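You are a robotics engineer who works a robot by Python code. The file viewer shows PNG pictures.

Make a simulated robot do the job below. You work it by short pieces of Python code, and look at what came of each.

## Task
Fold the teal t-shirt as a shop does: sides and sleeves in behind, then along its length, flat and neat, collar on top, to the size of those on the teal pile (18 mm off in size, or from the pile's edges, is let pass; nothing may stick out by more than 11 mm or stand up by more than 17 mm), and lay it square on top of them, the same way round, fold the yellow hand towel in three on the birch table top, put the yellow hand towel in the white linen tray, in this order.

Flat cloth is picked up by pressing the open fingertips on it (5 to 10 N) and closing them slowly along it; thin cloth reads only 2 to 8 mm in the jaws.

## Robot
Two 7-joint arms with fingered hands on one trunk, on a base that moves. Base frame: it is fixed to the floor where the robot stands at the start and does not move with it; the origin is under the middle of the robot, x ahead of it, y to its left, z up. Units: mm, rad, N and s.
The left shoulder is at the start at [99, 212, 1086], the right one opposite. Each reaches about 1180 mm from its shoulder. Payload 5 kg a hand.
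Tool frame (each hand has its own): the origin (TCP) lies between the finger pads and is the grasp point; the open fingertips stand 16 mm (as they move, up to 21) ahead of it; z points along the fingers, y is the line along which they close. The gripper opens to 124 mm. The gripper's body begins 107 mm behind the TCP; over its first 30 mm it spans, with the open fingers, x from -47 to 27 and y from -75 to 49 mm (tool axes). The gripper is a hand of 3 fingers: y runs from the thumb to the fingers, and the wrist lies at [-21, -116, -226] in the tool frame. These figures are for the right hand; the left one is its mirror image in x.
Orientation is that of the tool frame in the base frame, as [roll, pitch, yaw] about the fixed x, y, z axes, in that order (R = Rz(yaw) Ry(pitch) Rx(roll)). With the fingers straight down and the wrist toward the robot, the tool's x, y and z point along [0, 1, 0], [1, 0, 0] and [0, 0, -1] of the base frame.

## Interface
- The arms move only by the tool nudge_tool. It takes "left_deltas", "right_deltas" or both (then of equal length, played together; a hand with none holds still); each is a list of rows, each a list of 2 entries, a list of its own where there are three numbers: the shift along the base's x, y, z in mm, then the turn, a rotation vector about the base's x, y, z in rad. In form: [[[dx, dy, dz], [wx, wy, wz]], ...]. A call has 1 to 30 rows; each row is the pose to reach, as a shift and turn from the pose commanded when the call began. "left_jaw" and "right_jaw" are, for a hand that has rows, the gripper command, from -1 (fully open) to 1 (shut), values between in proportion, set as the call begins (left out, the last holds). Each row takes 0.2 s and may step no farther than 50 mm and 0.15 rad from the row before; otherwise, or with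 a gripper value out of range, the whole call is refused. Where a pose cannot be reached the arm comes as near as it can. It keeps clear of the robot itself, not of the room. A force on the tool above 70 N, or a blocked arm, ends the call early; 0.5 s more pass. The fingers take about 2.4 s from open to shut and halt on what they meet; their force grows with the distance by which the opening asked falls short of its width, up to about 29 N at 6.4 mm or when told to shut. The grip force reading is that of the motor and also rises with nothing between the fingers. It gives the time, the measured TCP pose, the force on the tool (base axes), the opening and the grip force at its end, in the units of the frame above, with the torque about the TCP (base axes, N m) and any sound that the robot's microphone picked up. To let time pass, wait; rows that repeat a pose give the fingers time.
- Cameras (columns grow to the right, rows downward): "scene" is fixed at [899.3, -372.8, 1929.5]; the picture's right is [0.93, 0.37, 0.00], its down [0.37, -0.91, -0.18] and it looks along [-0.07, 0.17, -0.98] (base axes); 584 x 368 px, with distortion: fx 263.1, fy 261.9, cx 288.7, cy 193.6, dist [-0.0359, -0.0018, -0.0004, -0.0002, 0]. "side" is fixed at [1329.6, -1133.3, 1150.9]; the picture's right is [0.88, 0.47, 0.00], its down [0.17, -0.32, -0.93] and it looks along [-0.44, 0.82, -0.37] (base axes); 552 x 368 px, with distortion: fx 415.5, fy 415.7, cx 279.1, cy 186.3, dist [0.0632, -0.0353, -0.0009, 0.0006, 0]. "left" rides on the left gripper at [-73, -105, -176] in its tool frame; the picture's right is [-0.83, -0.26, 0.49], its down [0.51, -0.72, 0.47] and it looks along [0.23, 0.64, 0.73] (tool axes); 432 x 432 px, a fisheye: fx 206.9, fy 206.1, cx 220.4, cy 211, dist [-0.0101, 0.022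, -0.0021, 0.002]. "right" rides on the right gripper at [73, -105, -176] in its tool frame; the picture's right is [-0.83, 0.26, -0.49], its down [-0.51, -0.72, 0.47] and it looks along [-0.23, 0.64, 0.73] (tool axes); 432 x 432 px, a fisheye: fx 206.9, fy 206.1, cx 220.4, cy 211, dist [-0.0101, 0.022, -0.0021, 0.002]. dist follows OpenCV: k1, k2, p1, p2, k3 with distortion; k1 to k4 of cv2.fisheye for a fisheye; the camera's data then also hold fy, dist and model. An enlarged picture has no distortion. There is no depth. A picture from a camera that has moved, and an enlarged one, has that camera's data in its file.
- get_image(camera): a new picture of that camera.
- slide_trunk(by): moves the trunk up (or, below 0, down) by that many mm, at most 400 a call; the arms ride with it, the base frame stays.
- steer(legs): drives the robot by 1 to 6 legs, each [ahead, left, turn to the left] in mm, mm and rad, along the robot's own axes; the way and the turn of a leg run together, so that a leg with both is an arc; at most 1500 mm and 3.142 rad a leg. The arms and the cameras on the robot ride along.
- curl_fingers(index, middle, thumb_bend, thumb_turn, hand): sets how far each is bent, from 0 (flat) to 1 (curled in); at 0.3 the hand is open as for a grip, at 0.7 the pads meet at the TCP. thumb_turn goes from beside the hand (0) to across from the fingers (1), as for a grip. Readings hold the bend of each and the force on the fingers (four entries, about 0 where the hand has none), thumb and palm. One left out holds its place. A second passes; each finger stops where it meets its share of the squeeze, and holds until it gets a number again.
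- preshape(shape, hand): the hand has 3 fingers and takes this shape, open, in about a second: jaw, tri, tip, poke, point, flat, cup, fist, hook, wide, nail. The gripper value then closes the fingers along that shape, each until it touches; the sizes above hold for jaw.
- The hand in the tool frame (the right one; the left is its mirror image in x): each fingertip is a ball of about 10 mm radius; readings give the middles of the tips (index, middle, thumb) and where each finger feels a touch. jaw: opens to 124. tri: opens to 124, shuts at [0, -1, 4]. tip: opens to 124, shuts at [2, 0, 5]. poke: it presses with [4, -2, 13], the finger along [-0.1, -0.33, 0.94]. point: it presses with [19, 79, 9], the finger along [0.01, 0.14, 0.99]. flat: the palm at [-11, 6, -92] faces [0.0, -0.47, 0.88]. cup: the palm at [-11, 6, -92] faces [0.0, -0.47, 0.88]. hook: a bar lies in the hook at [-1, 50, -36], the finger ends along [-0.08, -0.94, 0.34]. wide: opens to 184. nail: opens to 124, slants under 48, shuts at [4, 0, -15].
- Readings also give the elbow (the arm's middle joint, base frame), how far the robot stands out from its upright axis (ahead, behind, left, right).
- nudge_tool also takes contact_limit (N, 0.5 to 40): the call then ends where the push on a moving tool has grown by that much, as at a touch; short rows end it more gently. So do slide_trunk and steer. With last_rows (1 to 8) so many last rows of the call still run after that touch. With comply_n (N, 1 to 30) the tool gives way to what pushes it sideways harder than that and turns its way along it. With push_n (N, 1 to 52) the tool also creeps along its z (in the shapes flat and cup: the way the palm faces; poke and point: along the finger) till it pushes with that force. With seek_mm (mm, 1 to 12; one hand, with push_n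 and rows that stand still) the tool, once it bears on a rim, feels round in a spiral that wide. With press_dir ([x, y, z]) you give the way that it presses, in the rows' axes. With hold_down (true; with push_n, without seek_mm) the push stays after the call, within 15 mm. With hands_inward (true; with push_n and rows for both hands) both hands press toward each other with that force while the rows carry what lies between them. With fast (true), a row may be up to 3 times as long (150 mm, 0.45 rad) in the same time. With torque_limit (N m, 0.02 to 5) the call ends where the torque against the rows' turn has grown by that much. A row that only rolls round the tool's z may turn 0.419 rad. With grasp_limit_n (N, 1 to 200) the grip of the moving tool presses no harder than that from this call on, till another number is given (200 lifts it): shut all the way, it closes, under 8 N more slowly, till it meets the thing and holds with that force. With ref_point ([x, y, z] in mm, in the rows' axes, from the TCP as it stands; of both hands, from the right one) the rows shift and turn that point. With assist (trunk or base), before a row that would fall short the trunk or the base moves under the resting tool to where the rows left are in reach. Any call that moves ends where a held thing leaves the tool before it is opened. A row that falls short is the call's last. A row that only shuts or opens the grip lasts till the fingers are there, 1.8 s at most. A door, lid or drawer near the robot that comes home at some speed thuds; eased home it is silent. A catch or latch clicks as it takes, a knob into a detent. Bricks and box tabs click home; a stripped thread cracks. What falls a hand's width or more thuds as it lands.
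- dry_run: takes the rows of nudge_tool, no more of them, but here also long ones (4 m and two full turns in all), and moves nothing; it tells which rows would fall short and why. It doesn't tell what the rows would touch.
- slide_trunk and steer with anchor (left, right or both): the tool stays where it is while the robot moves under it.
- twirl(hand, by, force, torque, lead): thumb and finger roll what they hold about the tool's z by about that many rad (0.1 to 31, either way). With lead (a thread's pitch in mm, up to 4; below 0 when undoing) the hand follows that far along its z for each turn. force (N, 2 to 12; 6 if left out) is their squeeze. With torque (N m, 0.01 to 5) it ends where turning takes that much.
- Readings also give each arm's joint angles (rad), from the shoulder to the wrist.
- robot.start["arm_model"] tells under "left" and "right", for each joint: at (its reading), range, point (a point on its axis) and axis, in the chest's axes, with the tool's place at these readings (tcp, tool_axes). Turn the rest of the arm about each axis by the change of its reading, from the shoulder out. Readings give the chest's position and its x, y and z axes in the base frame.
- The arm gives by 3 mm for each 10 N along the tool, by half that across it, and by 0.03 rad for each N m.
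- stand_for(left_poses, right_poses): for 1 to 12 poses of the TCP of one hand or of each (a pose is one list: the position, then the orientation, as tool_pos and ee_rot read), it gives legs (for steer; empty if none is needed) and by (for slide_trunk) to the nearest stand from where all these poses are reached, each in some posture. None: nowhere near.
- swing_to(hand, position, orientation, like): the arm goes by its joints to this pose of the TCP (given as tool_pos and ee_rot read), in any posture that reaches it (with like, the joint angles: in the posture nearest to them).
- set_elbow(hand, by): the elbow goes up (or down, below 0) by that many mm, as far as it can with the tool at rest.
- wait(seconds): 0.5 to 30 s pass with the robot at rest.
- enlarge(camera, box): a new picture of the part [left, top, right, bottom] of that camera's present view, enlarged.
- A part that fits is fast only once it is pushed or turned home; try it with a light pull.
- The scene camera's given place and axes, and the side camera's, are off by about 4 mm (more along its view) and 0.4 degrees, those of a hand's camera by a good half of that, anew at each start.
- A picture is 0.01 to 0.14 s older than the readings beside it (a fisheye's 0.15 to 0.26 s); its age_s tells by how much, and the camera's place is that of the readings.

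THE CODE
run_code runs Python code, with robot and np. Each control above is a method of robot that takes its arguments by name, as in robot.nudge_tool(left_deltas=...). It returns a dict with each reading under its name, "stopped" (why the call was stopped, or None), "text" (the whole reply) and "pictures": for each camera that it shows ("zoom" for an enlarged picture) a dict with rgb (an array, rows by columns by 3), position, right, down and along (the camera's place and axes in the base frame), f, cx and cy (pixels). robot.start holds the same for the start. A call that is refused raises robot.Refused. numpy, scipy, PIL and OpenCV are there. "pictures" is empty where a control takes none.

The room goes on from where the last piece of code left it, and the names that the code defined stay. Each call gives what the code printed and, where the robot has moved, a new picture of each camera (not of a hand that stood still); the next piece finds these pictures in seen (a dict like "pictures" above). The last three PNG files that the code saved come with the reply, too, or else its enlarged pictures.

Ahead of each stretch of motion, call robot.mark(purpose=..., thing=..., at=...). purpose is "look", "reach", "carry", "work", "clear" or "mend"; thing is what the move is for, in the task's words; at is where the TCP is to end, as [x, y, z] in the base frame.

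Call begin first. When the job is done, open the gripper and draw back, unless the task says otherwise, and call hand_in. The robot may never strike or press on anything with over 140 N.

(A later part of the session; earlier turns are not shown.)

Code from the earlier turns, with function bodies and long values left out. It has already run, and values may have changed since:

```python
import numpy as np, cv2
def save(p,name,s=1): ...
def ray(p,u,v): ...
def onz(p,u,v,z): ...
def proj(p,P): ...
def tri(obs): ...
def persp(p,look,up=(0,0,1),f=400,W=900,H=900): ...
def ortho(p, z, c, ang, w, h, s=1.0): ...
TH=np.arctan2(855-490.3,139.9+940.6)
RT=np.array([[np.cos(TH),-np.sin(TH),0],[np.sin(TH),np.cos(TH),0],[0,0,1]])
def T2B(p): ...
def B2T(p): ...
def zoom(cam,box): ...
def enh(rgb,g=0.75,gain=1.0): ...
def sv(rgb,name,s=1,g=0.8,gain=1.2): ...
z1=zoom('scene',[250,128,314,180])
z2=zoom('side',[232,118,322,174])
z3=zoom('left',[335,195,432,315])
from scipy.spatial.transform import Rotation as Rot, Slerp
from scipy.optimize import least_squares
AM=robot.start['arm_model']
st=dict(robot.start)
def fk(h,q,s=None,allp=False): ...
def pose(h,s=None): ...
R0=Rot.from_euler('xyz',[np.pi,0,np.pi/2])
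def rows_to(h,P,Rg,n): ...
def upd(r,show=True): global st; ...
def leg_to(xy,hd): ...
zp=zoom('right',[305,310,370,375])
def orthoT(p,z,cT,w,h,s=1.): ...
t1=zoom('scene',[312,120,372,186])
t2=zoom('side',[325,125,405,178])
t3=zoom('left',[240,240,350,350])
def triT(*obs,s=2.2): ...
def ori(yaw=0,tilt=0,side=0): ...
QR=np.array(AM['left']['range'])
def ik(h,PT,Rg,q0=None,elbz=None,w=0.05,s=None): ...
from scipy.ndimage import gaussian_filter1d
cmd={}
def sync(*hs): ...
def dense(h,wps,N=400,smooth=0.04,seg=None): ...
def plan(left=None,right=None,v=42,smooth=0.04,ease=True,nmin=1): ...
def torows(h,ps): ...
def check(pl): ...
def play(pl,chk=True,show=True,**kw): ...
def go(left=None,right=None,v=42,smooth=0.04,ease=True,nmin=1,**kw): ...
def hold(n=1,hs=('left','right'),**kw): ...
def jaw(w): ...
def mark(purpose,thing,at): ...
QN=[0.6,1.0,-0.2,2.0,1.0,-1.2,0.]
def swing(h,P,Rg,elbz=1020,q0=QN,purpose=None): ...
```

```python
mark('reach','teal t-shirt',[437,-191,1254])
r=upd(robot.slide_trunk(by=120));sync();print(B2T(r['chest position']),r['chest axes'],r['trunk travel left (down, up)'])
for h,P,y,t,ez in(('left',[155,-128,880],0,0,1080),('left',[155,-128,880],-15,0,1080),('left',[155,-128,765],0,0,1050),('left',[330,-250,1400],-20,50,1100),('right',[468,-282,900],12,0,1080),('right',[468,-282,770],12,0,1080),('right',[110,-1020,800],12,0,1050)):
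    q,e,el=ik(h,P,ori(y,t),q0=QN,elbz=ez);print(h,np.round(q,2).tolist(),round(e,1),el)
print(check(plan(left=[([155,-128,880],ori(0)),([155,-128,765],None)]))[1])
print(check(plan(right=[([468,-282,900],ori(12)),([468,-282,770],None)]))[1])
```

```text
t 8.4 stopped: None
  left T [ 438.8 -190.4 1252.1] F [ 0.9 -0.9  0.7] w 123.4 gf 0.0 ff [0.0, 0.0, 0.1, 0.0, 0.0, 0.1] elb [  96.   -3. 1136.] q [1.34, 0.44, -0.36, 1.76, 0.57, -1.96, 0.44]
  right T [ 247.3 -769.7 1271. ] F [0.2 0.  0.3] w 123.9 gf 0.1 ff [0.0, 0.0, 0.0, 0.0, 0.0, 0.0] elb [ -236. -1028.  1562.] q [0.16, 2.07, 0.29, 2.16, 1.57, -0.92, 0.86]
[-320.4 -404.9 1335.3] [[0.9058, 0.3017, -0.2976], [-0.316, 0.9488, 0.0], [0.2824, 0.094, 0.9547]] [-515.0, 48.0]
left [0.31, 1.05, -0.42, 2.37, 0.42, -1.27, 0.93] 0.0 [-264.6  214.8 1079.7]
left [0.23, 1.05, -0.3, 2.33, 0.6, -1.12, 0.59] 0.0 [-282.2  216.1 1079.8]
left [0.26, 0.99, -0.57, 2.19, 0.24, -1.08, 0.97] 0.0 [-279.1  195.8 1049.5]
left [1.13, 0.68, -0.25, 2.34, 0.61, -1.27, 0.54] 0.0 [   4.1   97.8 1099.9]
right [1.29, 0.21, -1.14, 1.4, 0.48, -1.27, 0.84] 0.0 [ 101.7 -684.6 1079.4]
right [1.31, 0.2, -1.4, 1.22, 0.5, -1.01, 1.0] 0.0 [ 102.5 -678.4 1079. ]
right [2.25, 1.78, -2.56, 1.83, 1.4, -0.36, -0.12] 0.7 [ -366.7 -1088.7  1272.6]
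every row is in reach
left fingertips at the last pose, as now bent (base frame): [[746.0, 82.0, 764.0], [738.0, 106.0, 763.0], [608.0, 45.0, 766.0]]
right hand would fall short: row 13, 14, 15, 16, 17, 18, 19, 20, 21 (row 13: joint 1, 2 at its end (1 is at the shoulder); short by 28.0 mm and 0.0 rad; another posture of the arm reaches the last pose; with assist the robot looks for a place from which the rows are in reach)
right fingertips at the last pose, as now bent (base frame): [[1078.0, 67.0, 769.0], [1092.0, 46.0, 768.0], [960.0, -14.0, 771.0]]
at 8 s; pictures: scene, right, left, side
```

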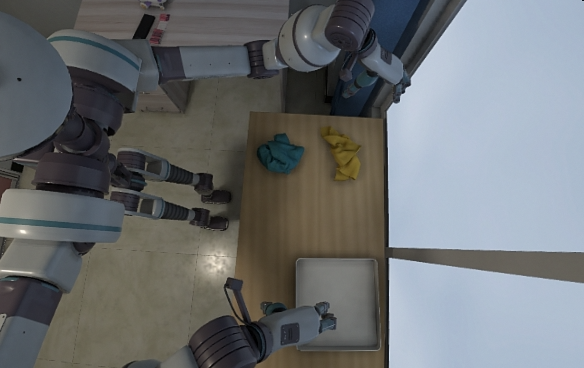

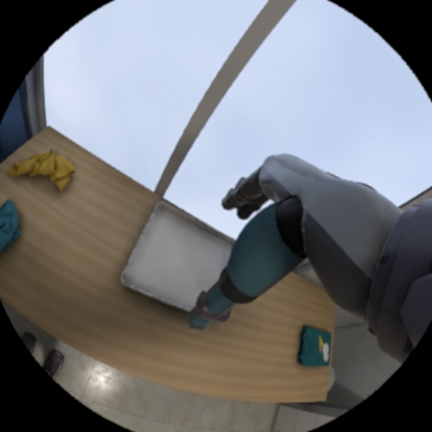

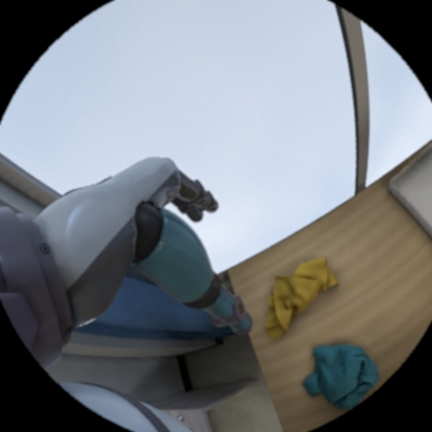

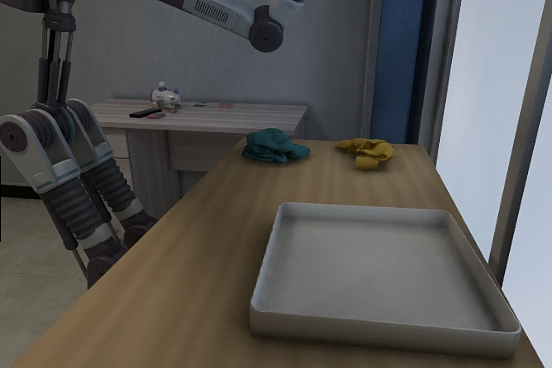

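```python
ZP1=zoom('right',[282,315,347,380]);sv(ZP1['rgb'],'a.png',2.5,gain=1.6)
mark('reach','teal t-shirt',[155,-128,900])
go(left=[([155,-128,900],ori(0))],v=48)
mark('reach','yellow hand towel',[468,-282,880])
swing('right',[468,-282,880],ori(12),elbz=1080)
```

```text
t 11.3 stopped: None
  left T [ 153.5 -128.7  902. ] F [-0.3 -0.7  1.3] w 123.8 gf 0.1 ff [0.1, 0.1, 0.1, 0.0, 0.1, 0.0] elb [-266.  213. 1075.] q [0.3, 1.04, -0.37, 2.39, 0.46, -1.31, 0.9]
  right T [ 245.1 -768.9 1274.2] F [0.8 0.7 0.4] w 123.9 gf 0.1 ff [0.1, 0.1, 0.0, 0.0, 0.0, 0.0] elb [ -240. -1031.  1560.] q [0.15, 2.07, 0.29, 2.16, 1.57, -0.92, 0.86]
  | left joints allow a turn about the tool's z of: [4.189, -0.873]
like [1.29, 0.21, -1.18, 1.38, 0.48, -1.23, 0.86] 0.0 [ 100.1 -685.5 1079.4]
t 17.9 stopped: None
  left T [ 153.7 -128.8  902.4] F [-0.6  0.6 -0.7] w 123.8 gf 0.1 ff [0.1, 0.1, 0.0, 0.0, 0.1, 0.0] elb [-265.  216. 1076.] q [0.31, 1.04, -0.38, 2.39, 0.46, -1.31, 0.9]
  right T [ 467.4 -282.5  880.8] F [0. 1. 0.] w 124.0 gf 0.1 ff [0.0, 0.1, 0.1, 0.0, 0.1, 0.0] elb [ 106. -690. 1091.] q [1.32, 0.22, -1.22, 1.37, 0.52, -1.21, 0.89]
at 18 s; pictures: scene, right, left, side, a.png
```

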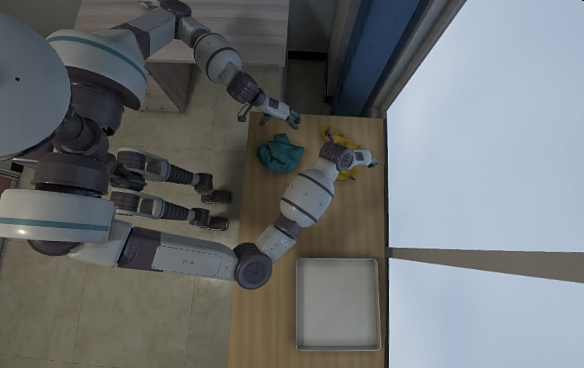

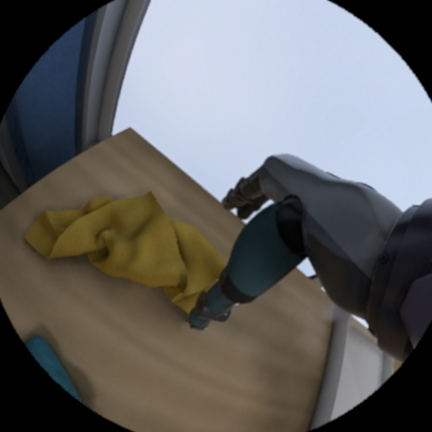

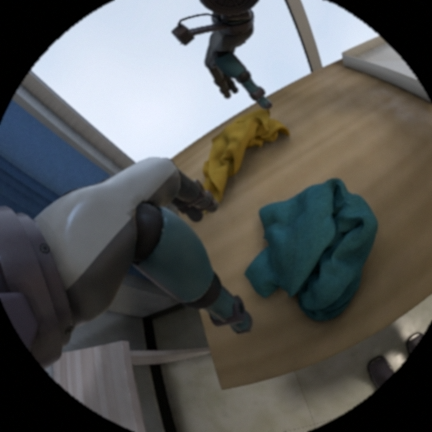

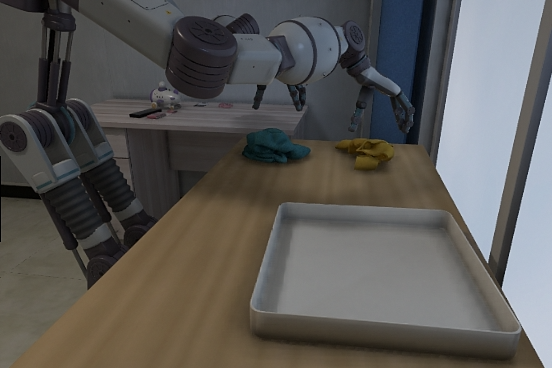

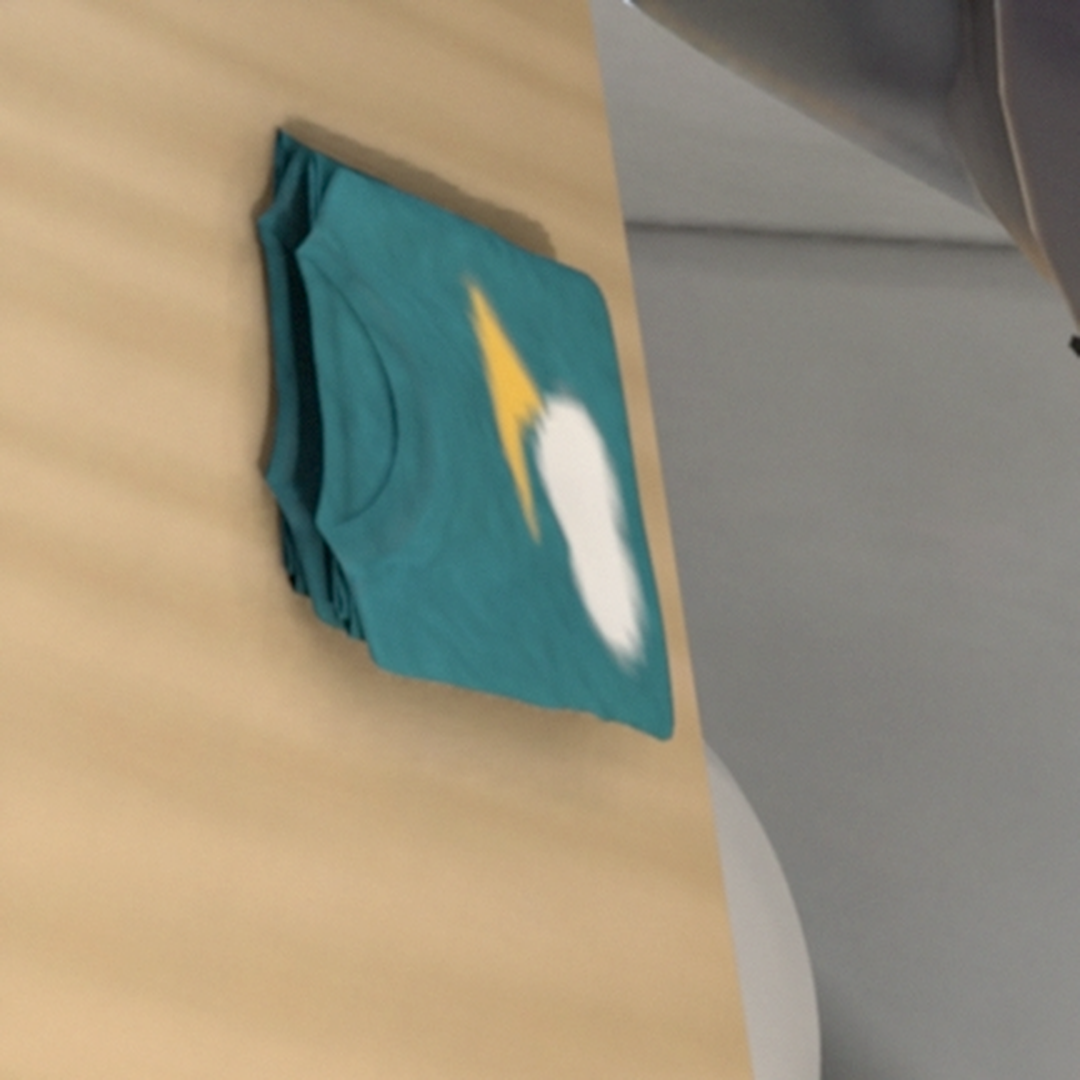

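```python
zs=zoom('left',[235,170,385,330]);sv(zs['rgb'],'a.png',2.4,gain=1.8)
mark('reach','yellow hand towel',[468,-282,772])
go(right=[([468,-282,772],None)],v=30)
hold(1,hs=['right'],right_jaw=1)
print(st['right_fingertips'])
```

```text
t 19.6 stopped: None
  left T [ 151.9 -129.9  901.4] F [0.3 0.7 0.3] w 123.8 gf 0.0 ff [0.1, 0.1, 0.0, 0.1, 0.0, 0.1] elb [-265.  216. 1076.] q [0.31, 1.04, -0.38, 2.39, 0.46, -1.31, 0.9]
  right T [ 468.  -280.3  774.4] F [-0.6 -1.2  8.1] w 123.3 gf 0.1 ff [0.0, 7.4, 0.0, 0.1, 0.0, 0.0] elb [  85. -668. 1056.] q [1.23, 0.18, -1.28, 1.22, 0.42, -1.04, 0.91]
  | right joints allow a turn about the tool's z of: [1.571, -1.571]
t 20.3 stopped: None
  left T [ 153.1 -129.3  902.6] F [ 0.  -0.4  0.7] w 123.8 gf 0.0 ff [0.1, 0.0, 0.0, 0.0, 0.0, 0.0] elb [-265.  216. 1076.] q [0.31, 1.04, -0.38, 2.39, 0.46, -1.31, 0.9]
  right T [ 469.5 -279.1  772.9] F [1.7 1.7 8.2] w 111.2 gf 0.0 ff [0.0, 5.8, 0.0, 0.0, 1.7, 0.1] elb [  85. -668. 1056.] q [1.23, 0.18, -1.28, 1.22, 0.42, -1.04, 0.91]
  | right joints allow a turn about the tool's z of: [1.571, -1.571]
[[8.4, 61.3, 4.4], [-15.5, 68.9, 3.8], [0.3, -66.8, 4.0]]
at 20 s; pictures: scene, right, side, a.png
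```

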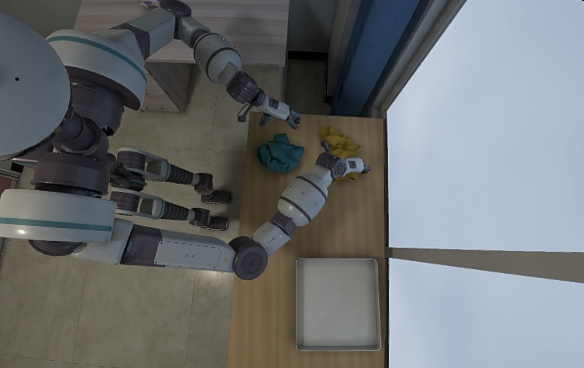

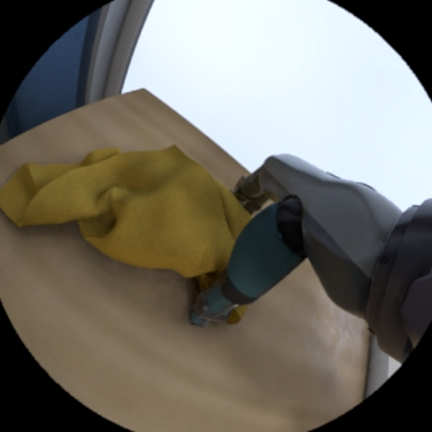

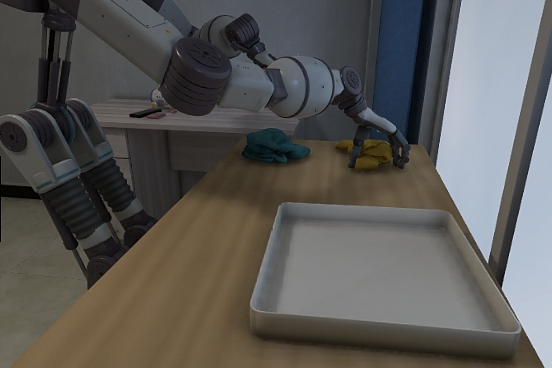

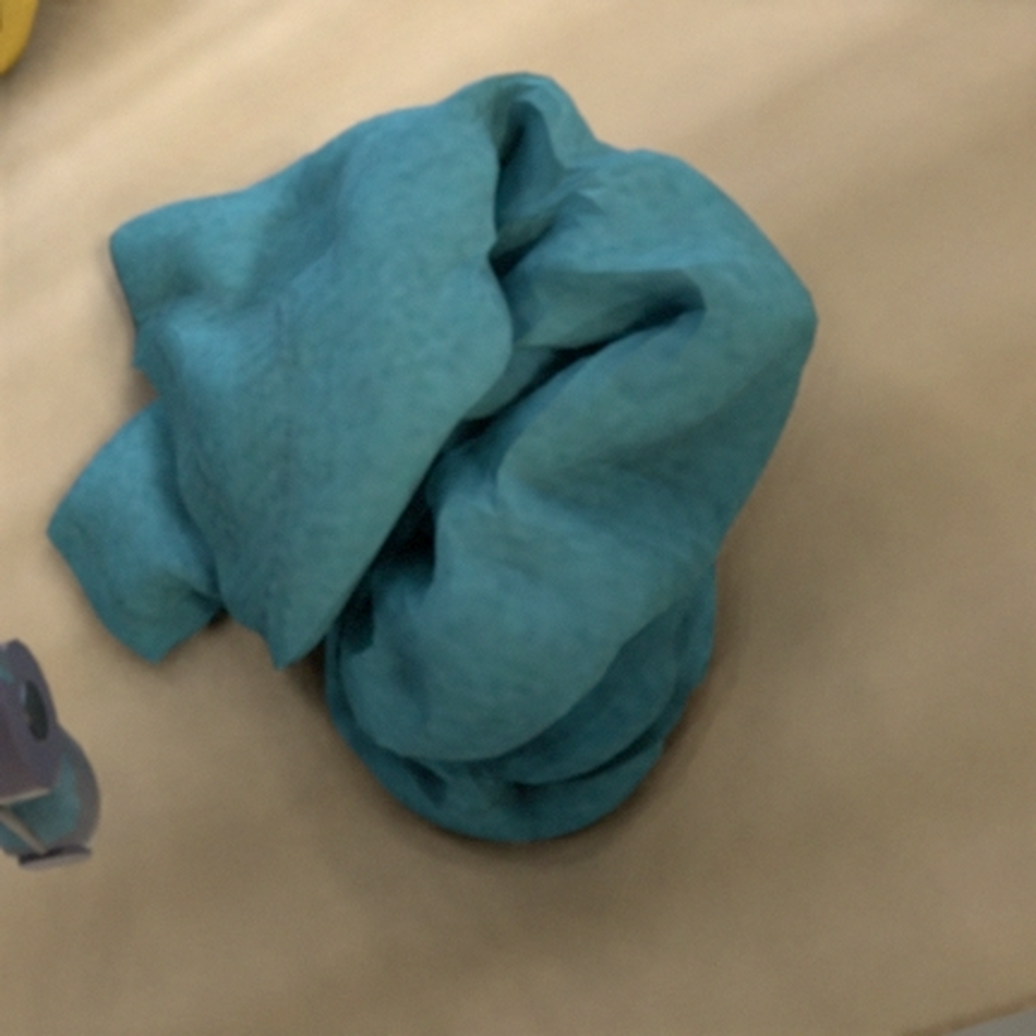

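```python
mark('reach','yellow hand towel',[468,-282,776])
p,r_=cmd['right']
r=play({'right':[(p+[0,0,2],r_),(p+[0,0,4],r_)]+[(p+[0,0,4],r_)]*9},chk=False,right_jaw=1)
print(st['right_fingertips'])
```

```text
t 23.1 stopped: None
  left T [ 153.1 -129.3  902.9] F [0.1 0.1 0.3] w 123.8 gf 0.0 ff [0.0, 0.0, 0.0, 0.0, 0.0, 0.0] elb [-265.  216. 1076.] q [0.31, 1.04, -0.37, 2.4, 0.46, -1.31, 0.9]
  right T [ 468.3 -281.6  776.4] F [-0.5 -0.4  3.8] w 44.7 gf 0.1 ff [0.1, 0.0, 0.1, 0.0, 3.2, 0.0] elb [  84. -672. 1056.] q [1.23, 0.18, -1.27, 1.22, 0.44, -1.05, 0.9]
  | right joints allow a turn about the tool's z of: [1.571, -1.571]
[[8.9, 28.8, 4.0], [-15.4, 30.5, 3.5], [-0.1, -34.1, 3.0]]
at 23 s; pictures: scene, right, side
```

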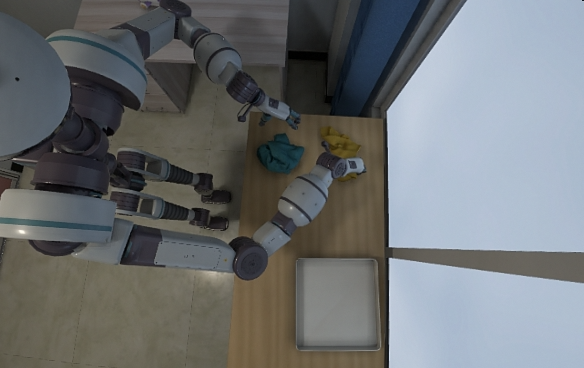

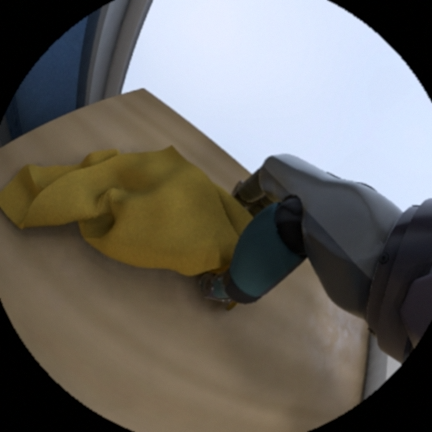

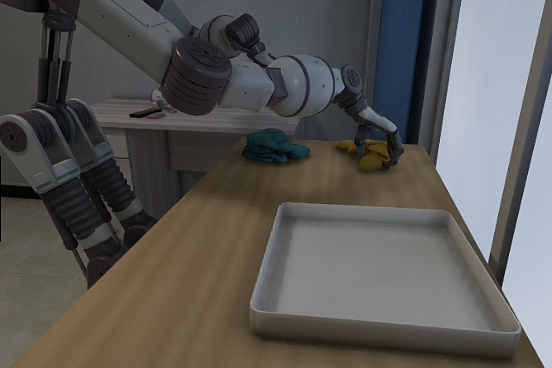

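```python
r=upd(robot.wait(seconds=1.0));print(st['right_fingertips'])
z=zoom('side',[325,115,425,181]);sv(z['rgb'],'a.png',2,gain=1.3)
```

```text
t 26.7 stopped: None
  left T [ 153.1 -129.3  903. ] F [-0.1 -0.5 -0.2] w 123.8 gf 0.0 ff [0.0, 0.0, 0.0, 0.1, 0.0, 0.0] elb [-265.  216. 1076.] q [0.31, 1.04, -0.37, 2.4, 0.46, -1.31, 0.9]
  right T [ 468.6 -281.3  774.9] F [ 1.2 -0.8  3.6] w 5.7 gf 29.1 ff [0.2, 2.1, 0.0, 0.0, 0.1, 0.0] elb [  85. -671. 1053.] q [1.23, 0.18, -1.27, 1.22, 0.44, -1.05, 0.9]
[[11.9, 10.0, 3.1], [-13.8, 6.3, 5.6], [1.7, -19.1, 2.8]]
at 27 s; pictures: scene, right, side, a.png
```

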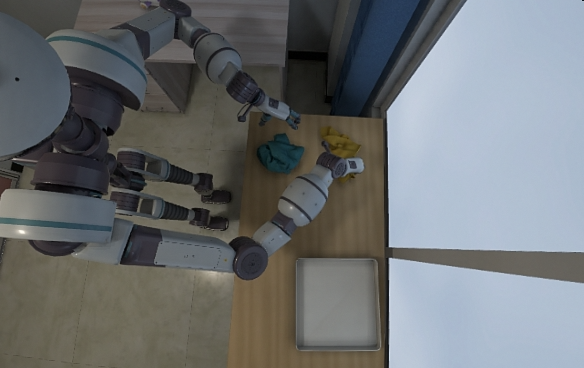

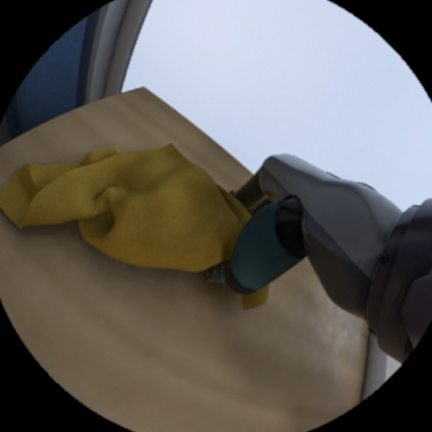

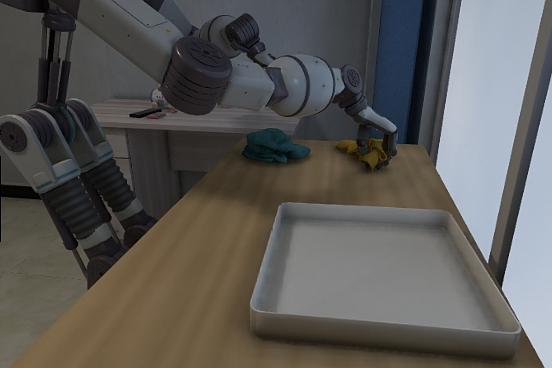

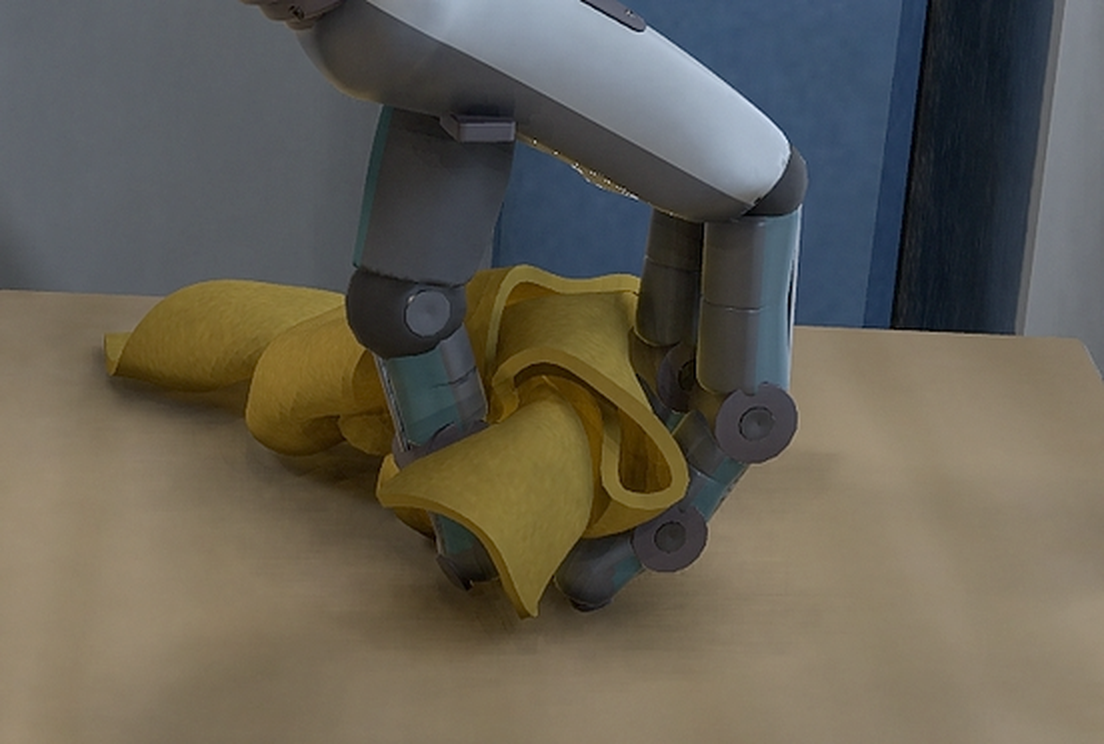

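```python
mark('carry','yellow hand towel',[120,-1030,790])
go(right=[([450,-310,880],None),([170,-580,900],ori(0)),([115,-800,870],ori(0)),([120,-1030,792],ori(0))],v=42,smooth=0.06)
z=zoom('scene',[215,230,395,368]);sv(z['rgb'],'a.png',2,gain=1.3)
```

```text
t 31.9 stopped: None
  left T [ 153.5 -129.4  902.9] F [0.1 0.6 0.5] w 123.8 gf 0.0 ff [0.0, 0.1, 0.1, 0.0, 0.0, 0.0] elb [-265.  216. 1076.] q [0.31, 1.04, -0.37, 2.4, 0.46, -1.31, 0.9]
  right T [  121.  -1029.9   792. ] F [0.5 0.2 0.4] w 5.1 gf 28.7 ff [0.1, 0.0, 0.0, 0.1, 0.0, 0.1] elb [ -294. -1098.  1340.] q [0.61, 1.65, -1.13, 1.83, 0.52, -0.2, 1.1]
  | right joints allow a turn about the tool's z of: [2.618, 0.0]
at 32 s; pictures: scene, right, side, a.png
```

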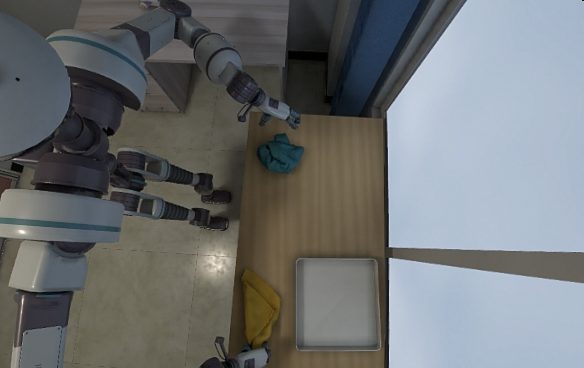

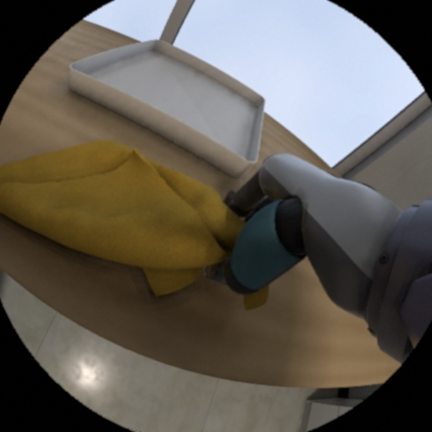

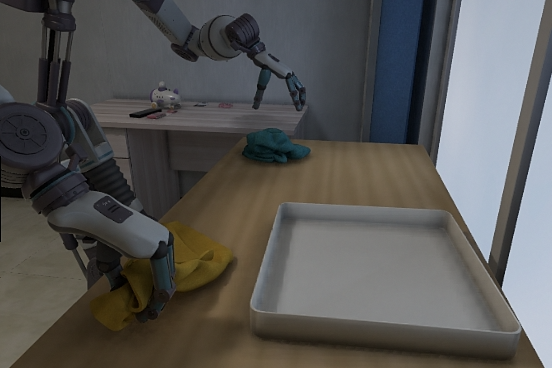

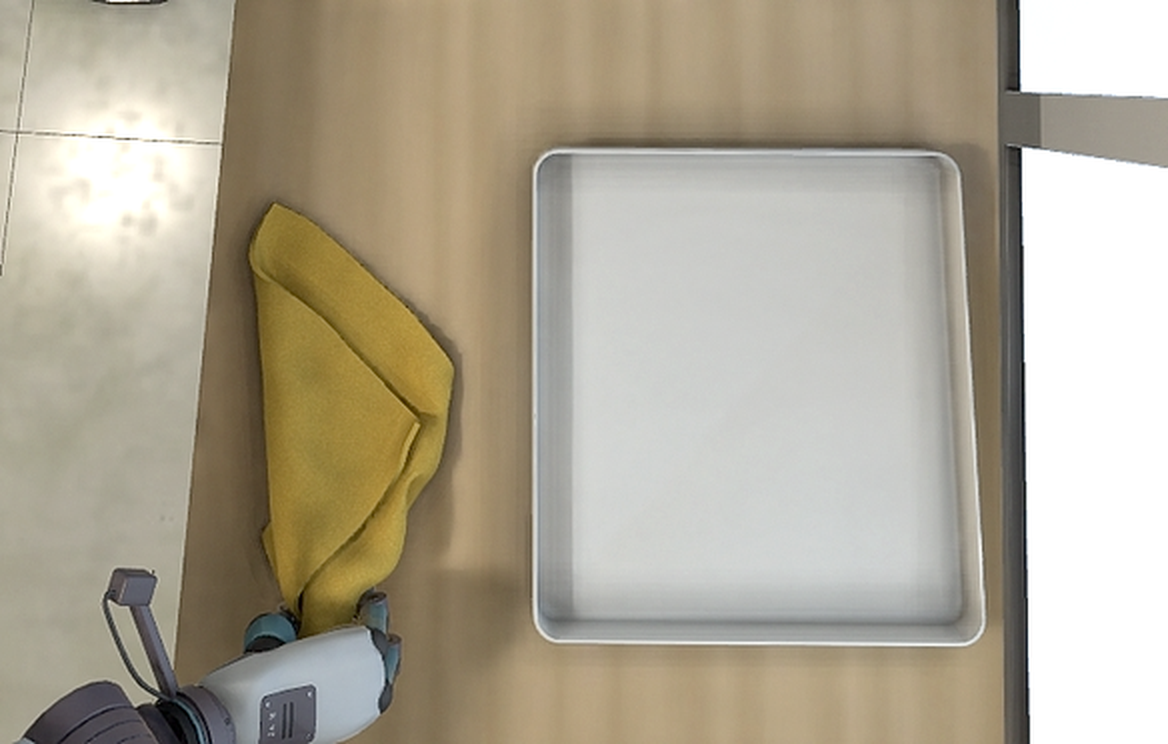

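```python
mark('clear','yellow hand towel',[170,-1000,1000])
play({'right':[cmd['right']]*8},chk=False,show=False,right_jaw=-1)
mark('reach','teal t-shirt',[153,-130,790])
go(right=[([120,-1030,880],None),([170,-1000,1000],ori(0))],left=[([153,-130,850],ori(5)),([153,-130,790],ori(8))],v=40,left_jaw=jaw(90))
print(st['left_fingertips'])
ZP2=zoom('right',[270,290,390,410]);sv(ZP2['rgb'],'a.png',2.5,gain=1.6)
```

```text
t 40.7 stopped: None
  left T [ 149.  -131.2  795.3] F [-0.6  0.  -0.7] w 88.3 gf 0.1 ff [0.1, 0.1, 0.0, 0.0, 0.0, 0.0] elb [-293.  173. 1019.] q [0.21, 0.9, -0.46, 2.26, 0.18, -1.25, 1.0]
  right T [ 169.7 -998.5  999.7] F [0.9 0.5 0.7] w 116.2 gf 0.0 ff [0.0, 0.1, 0.0, 0.0, 0.0, 0.0] elb [ -300. -1070.  1484.] q [0.44, 1.94, -0.7, 2.02, 1.24, -0.33, 0.64]
  | left joints allow a turn about the tool's z of: [4.363, -2.094] | right joints allow a turn about the tool's z of: [1.92, 0.0]
[[-8.3, 53.2, 4.6], [14.4, 54.9, 5.1], [-0.7, -55.5, 3.2]]
at 41 s; pictures: scene, right, left, side, a.png
```

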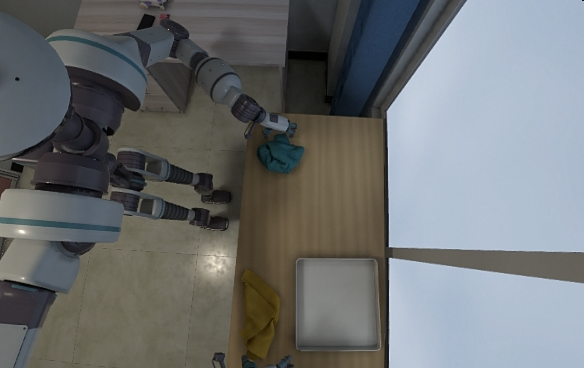

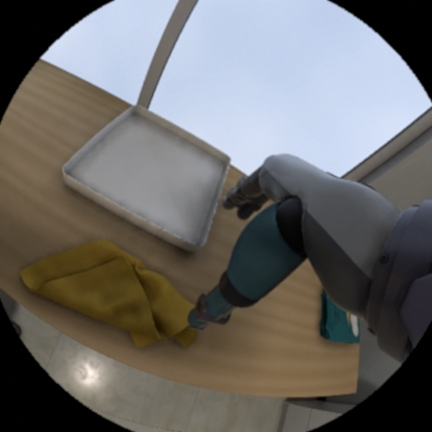

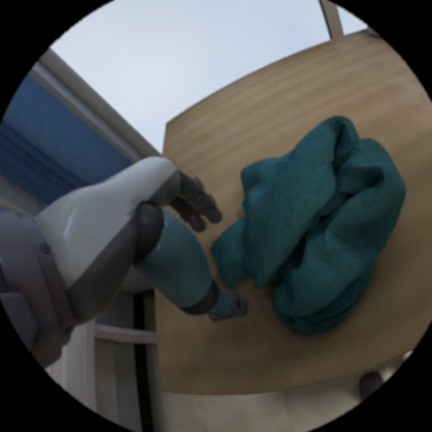

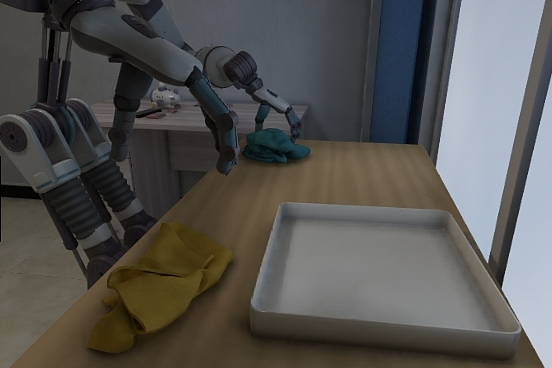

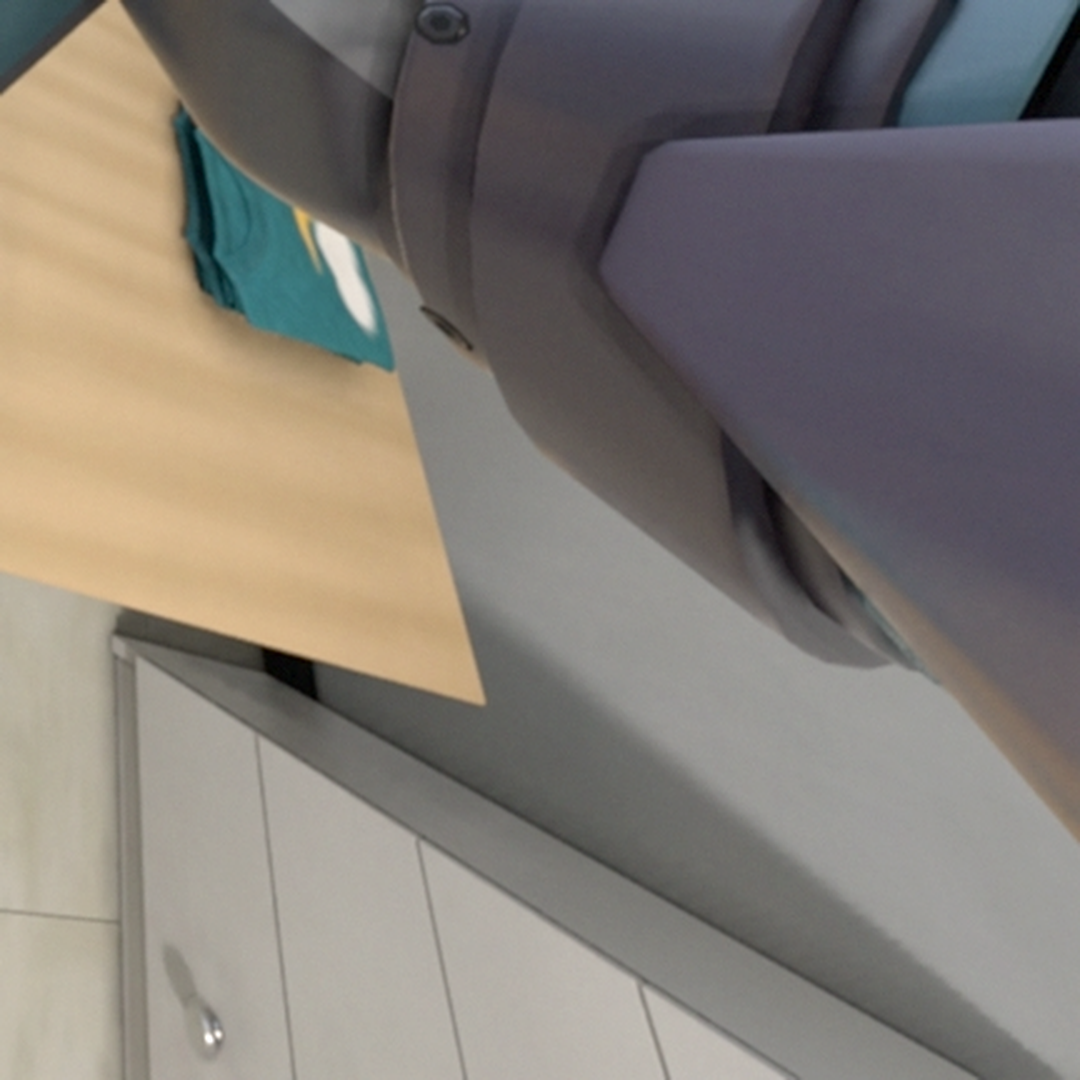

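```python
print(B2T(st['chest position']))
zs=zoom('left',[190,170,310,330]);sv(zs['rgb'],'a.png',2.4,gain=2)
mark('reach','teal t-shirt',[153,-130,768])
r=go(left=[([154,-130,755],None)],v=5,ease=False,contact_limit=3,chk=False)
print(st['left_fingertips'])
```

```text
[-322.6 -405.4 1336.2]
t 44.5 stopped: stopped in row 6 (left hand): the force on the tool changed by as much as was asked; the commanded pose now lies on the row's line, as far along as the tool got
  left T [ 152.2 -128.1  775.6] F [ 0.3 -1.   0.1] w 88.3 gf 0.0 ff [0.1, 0.4, 0.1, 0.0, 0.1, 0.0] elb [-299.  171. 1014.] q [0.2, 0.88, -0.46, 2.22, 0.16, -1.22, 1.0]
  right T [ 169.9 -998.3 1000. ] F [-0.9  0.3 -0.3] w 116.2 gf 0.0 ff [0.1, 0.1, 0.1, 0.0, 0.1, 0.0] elb [ -300. -1068.  1486.] q [0.44, 1.95, -0.7, 2.02, 1.24, -0.33, 0.64]
  | left joints allow a turn about the tool's z of: [4.363, -2.094] | stopped in row 6 (left hand): the force on the tool changed by as much as was asked; the commanded pose now lies on the row's line, as far along as the tool got
[[-8.3, 53.2, 4.6], [14.4, 54.9, 5.1], [-0.7, -55.5, 3.2]]
at 45 s; pictures: scene, left, side, a.png
```

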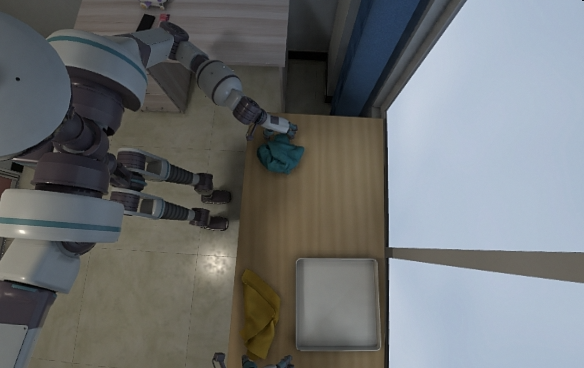

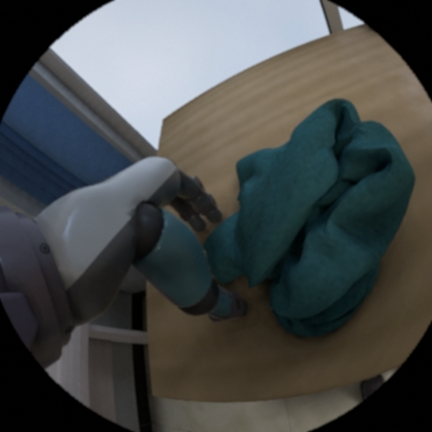

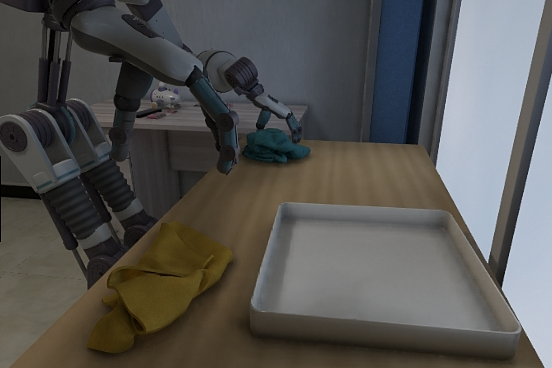

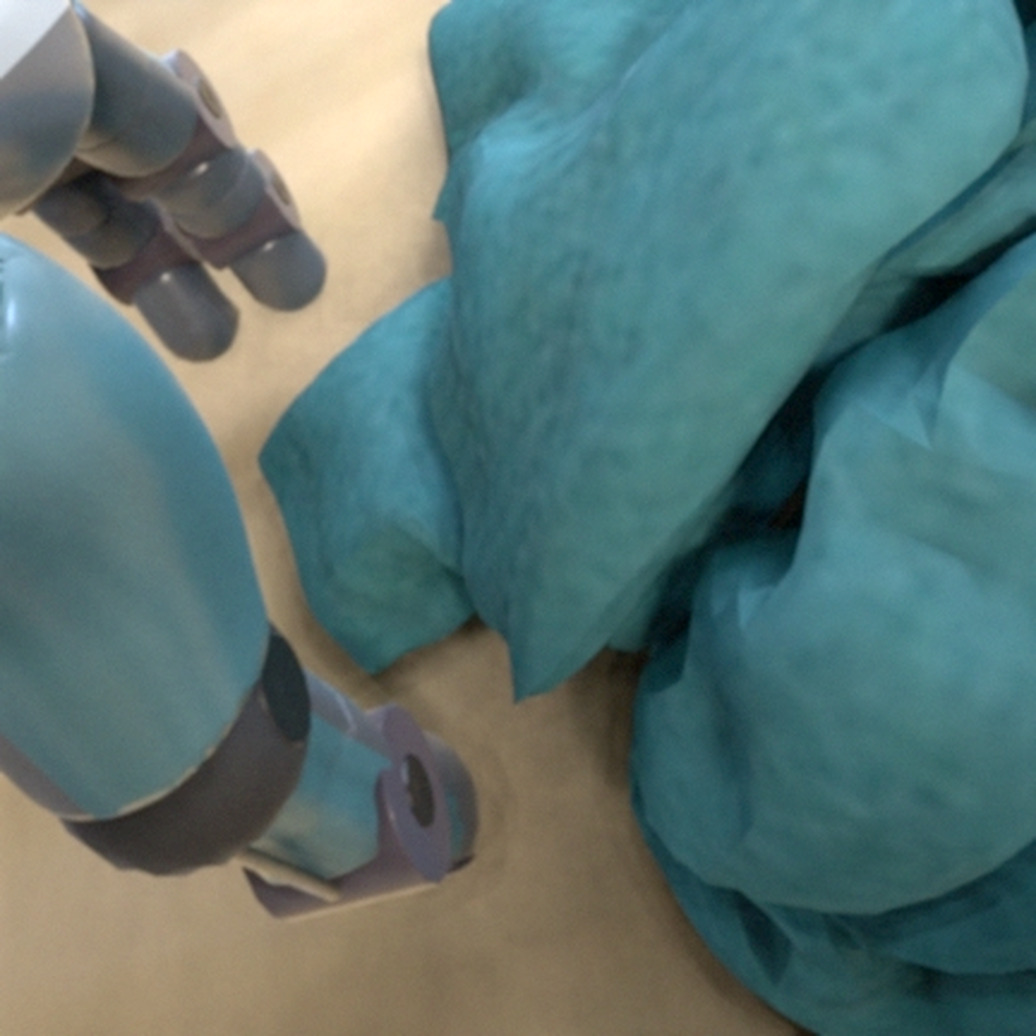

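```python
ZT=756
mark('reach','teal t-shirt',[152,-128,773])
r=hold(18,hs=['left'],left_jaw=1,push_n=5)
print(st['left_fingertips'])
zs=zoom('left',[190,170,310,330]);sv(zs['rgb'],'a.png',2.4,gain=2)
```

```text
t 49.4 stopped: None
  left T [ 151.2 -129.2  777.3] F [-1.1  1.8  4.8] w 0.1 gf 28.7 ff [0.0, 0.1, 0.1, 0.1, 4.1, 0.0] elb [-301.  165. 1014.] q [0.2, 0.88, -0.46, 2.22, 0.18, -1.22, 0.99]
  right T [ 169.5 -998.3 1000.1] F [ 0.1  0.4 -0.3] w 116.2 gf 0.1 ff [0.1, 0.0, 0.1, 0.0, 0.0, 0.1] elb [ -300. -1068.  1486.] q [0.44, 1.94, -0.7, 2.02, 1.24, -0.33, 0.64]
  | left joints allow a turn about the tool's z of: [4.363, -2.094]
[[-9.0, 4.7, 5.8], [14.4, -0.6, 4.4], [-0.2, -15.1, 4.3]]
at 50 s; pictures: scene, left, side, a.png
```

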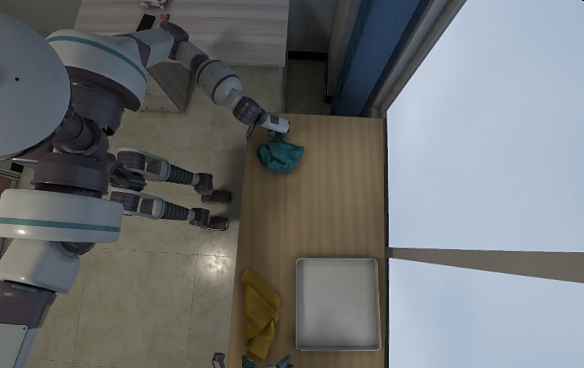

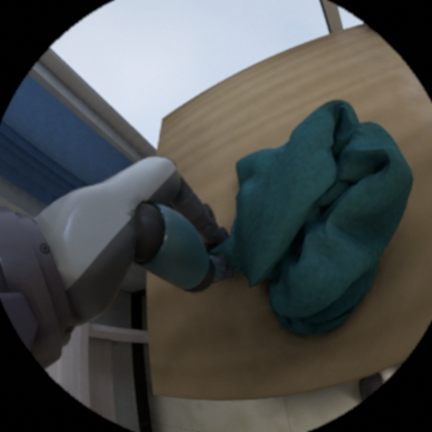

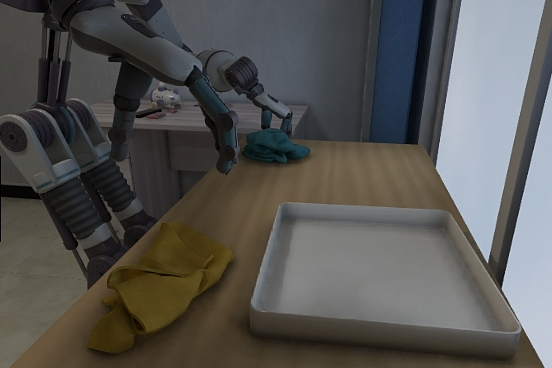

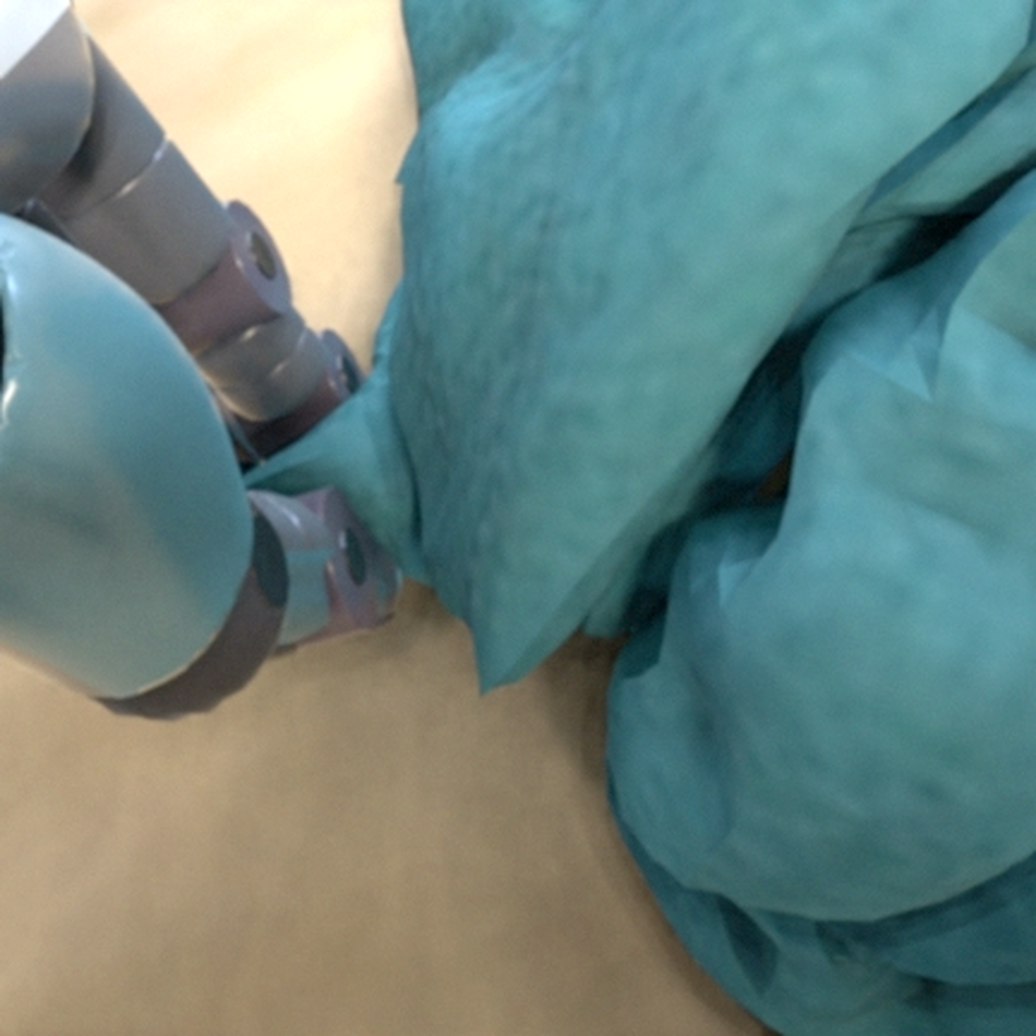

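```python
mark('work','teal t-shirt',[320,-300,1380])
go(left=[([165,-135,860],ori(0,5)),([260,-200,1100],ori(-15,30)),([320,-300,1380],ori(-25,45))],v=42,smooth=0.06)
z=zoom('side',[190,0,400,200]);sv(z['rgb'],'a.png',2.4,gain=1.6)
```

```text
t 53.7 stopped: None
  left T [ 320.1 -300.9 1378.5] F [ 0.7  1.2 -1.2] w 0.1 gf 28.4 ff [0.0, 0.0, 0.0, 0.0, 0.0, 0.1] elb [  13.  113. 1137.] q [1.24, 0.73, -0.44, 2.33, 0.67, -1.25, 0.64]
  right T [ 169.8 -998.3  999.8] F [-0.5  0.1  0.6] w 116.2 gf 0.1 ff [0.1, 0.1, 0.1, 0.0, 0.0, 0.0] elb [ -300. -1068.  1486.] q [0.44, 1.95, -0.7, 2.02, 1.25, -0.33, 0.64]
  | left joints allow a turn about the tool's z of: [4.014, -1.047]
at 54 s; pictures: scene, left, side, a.png
```

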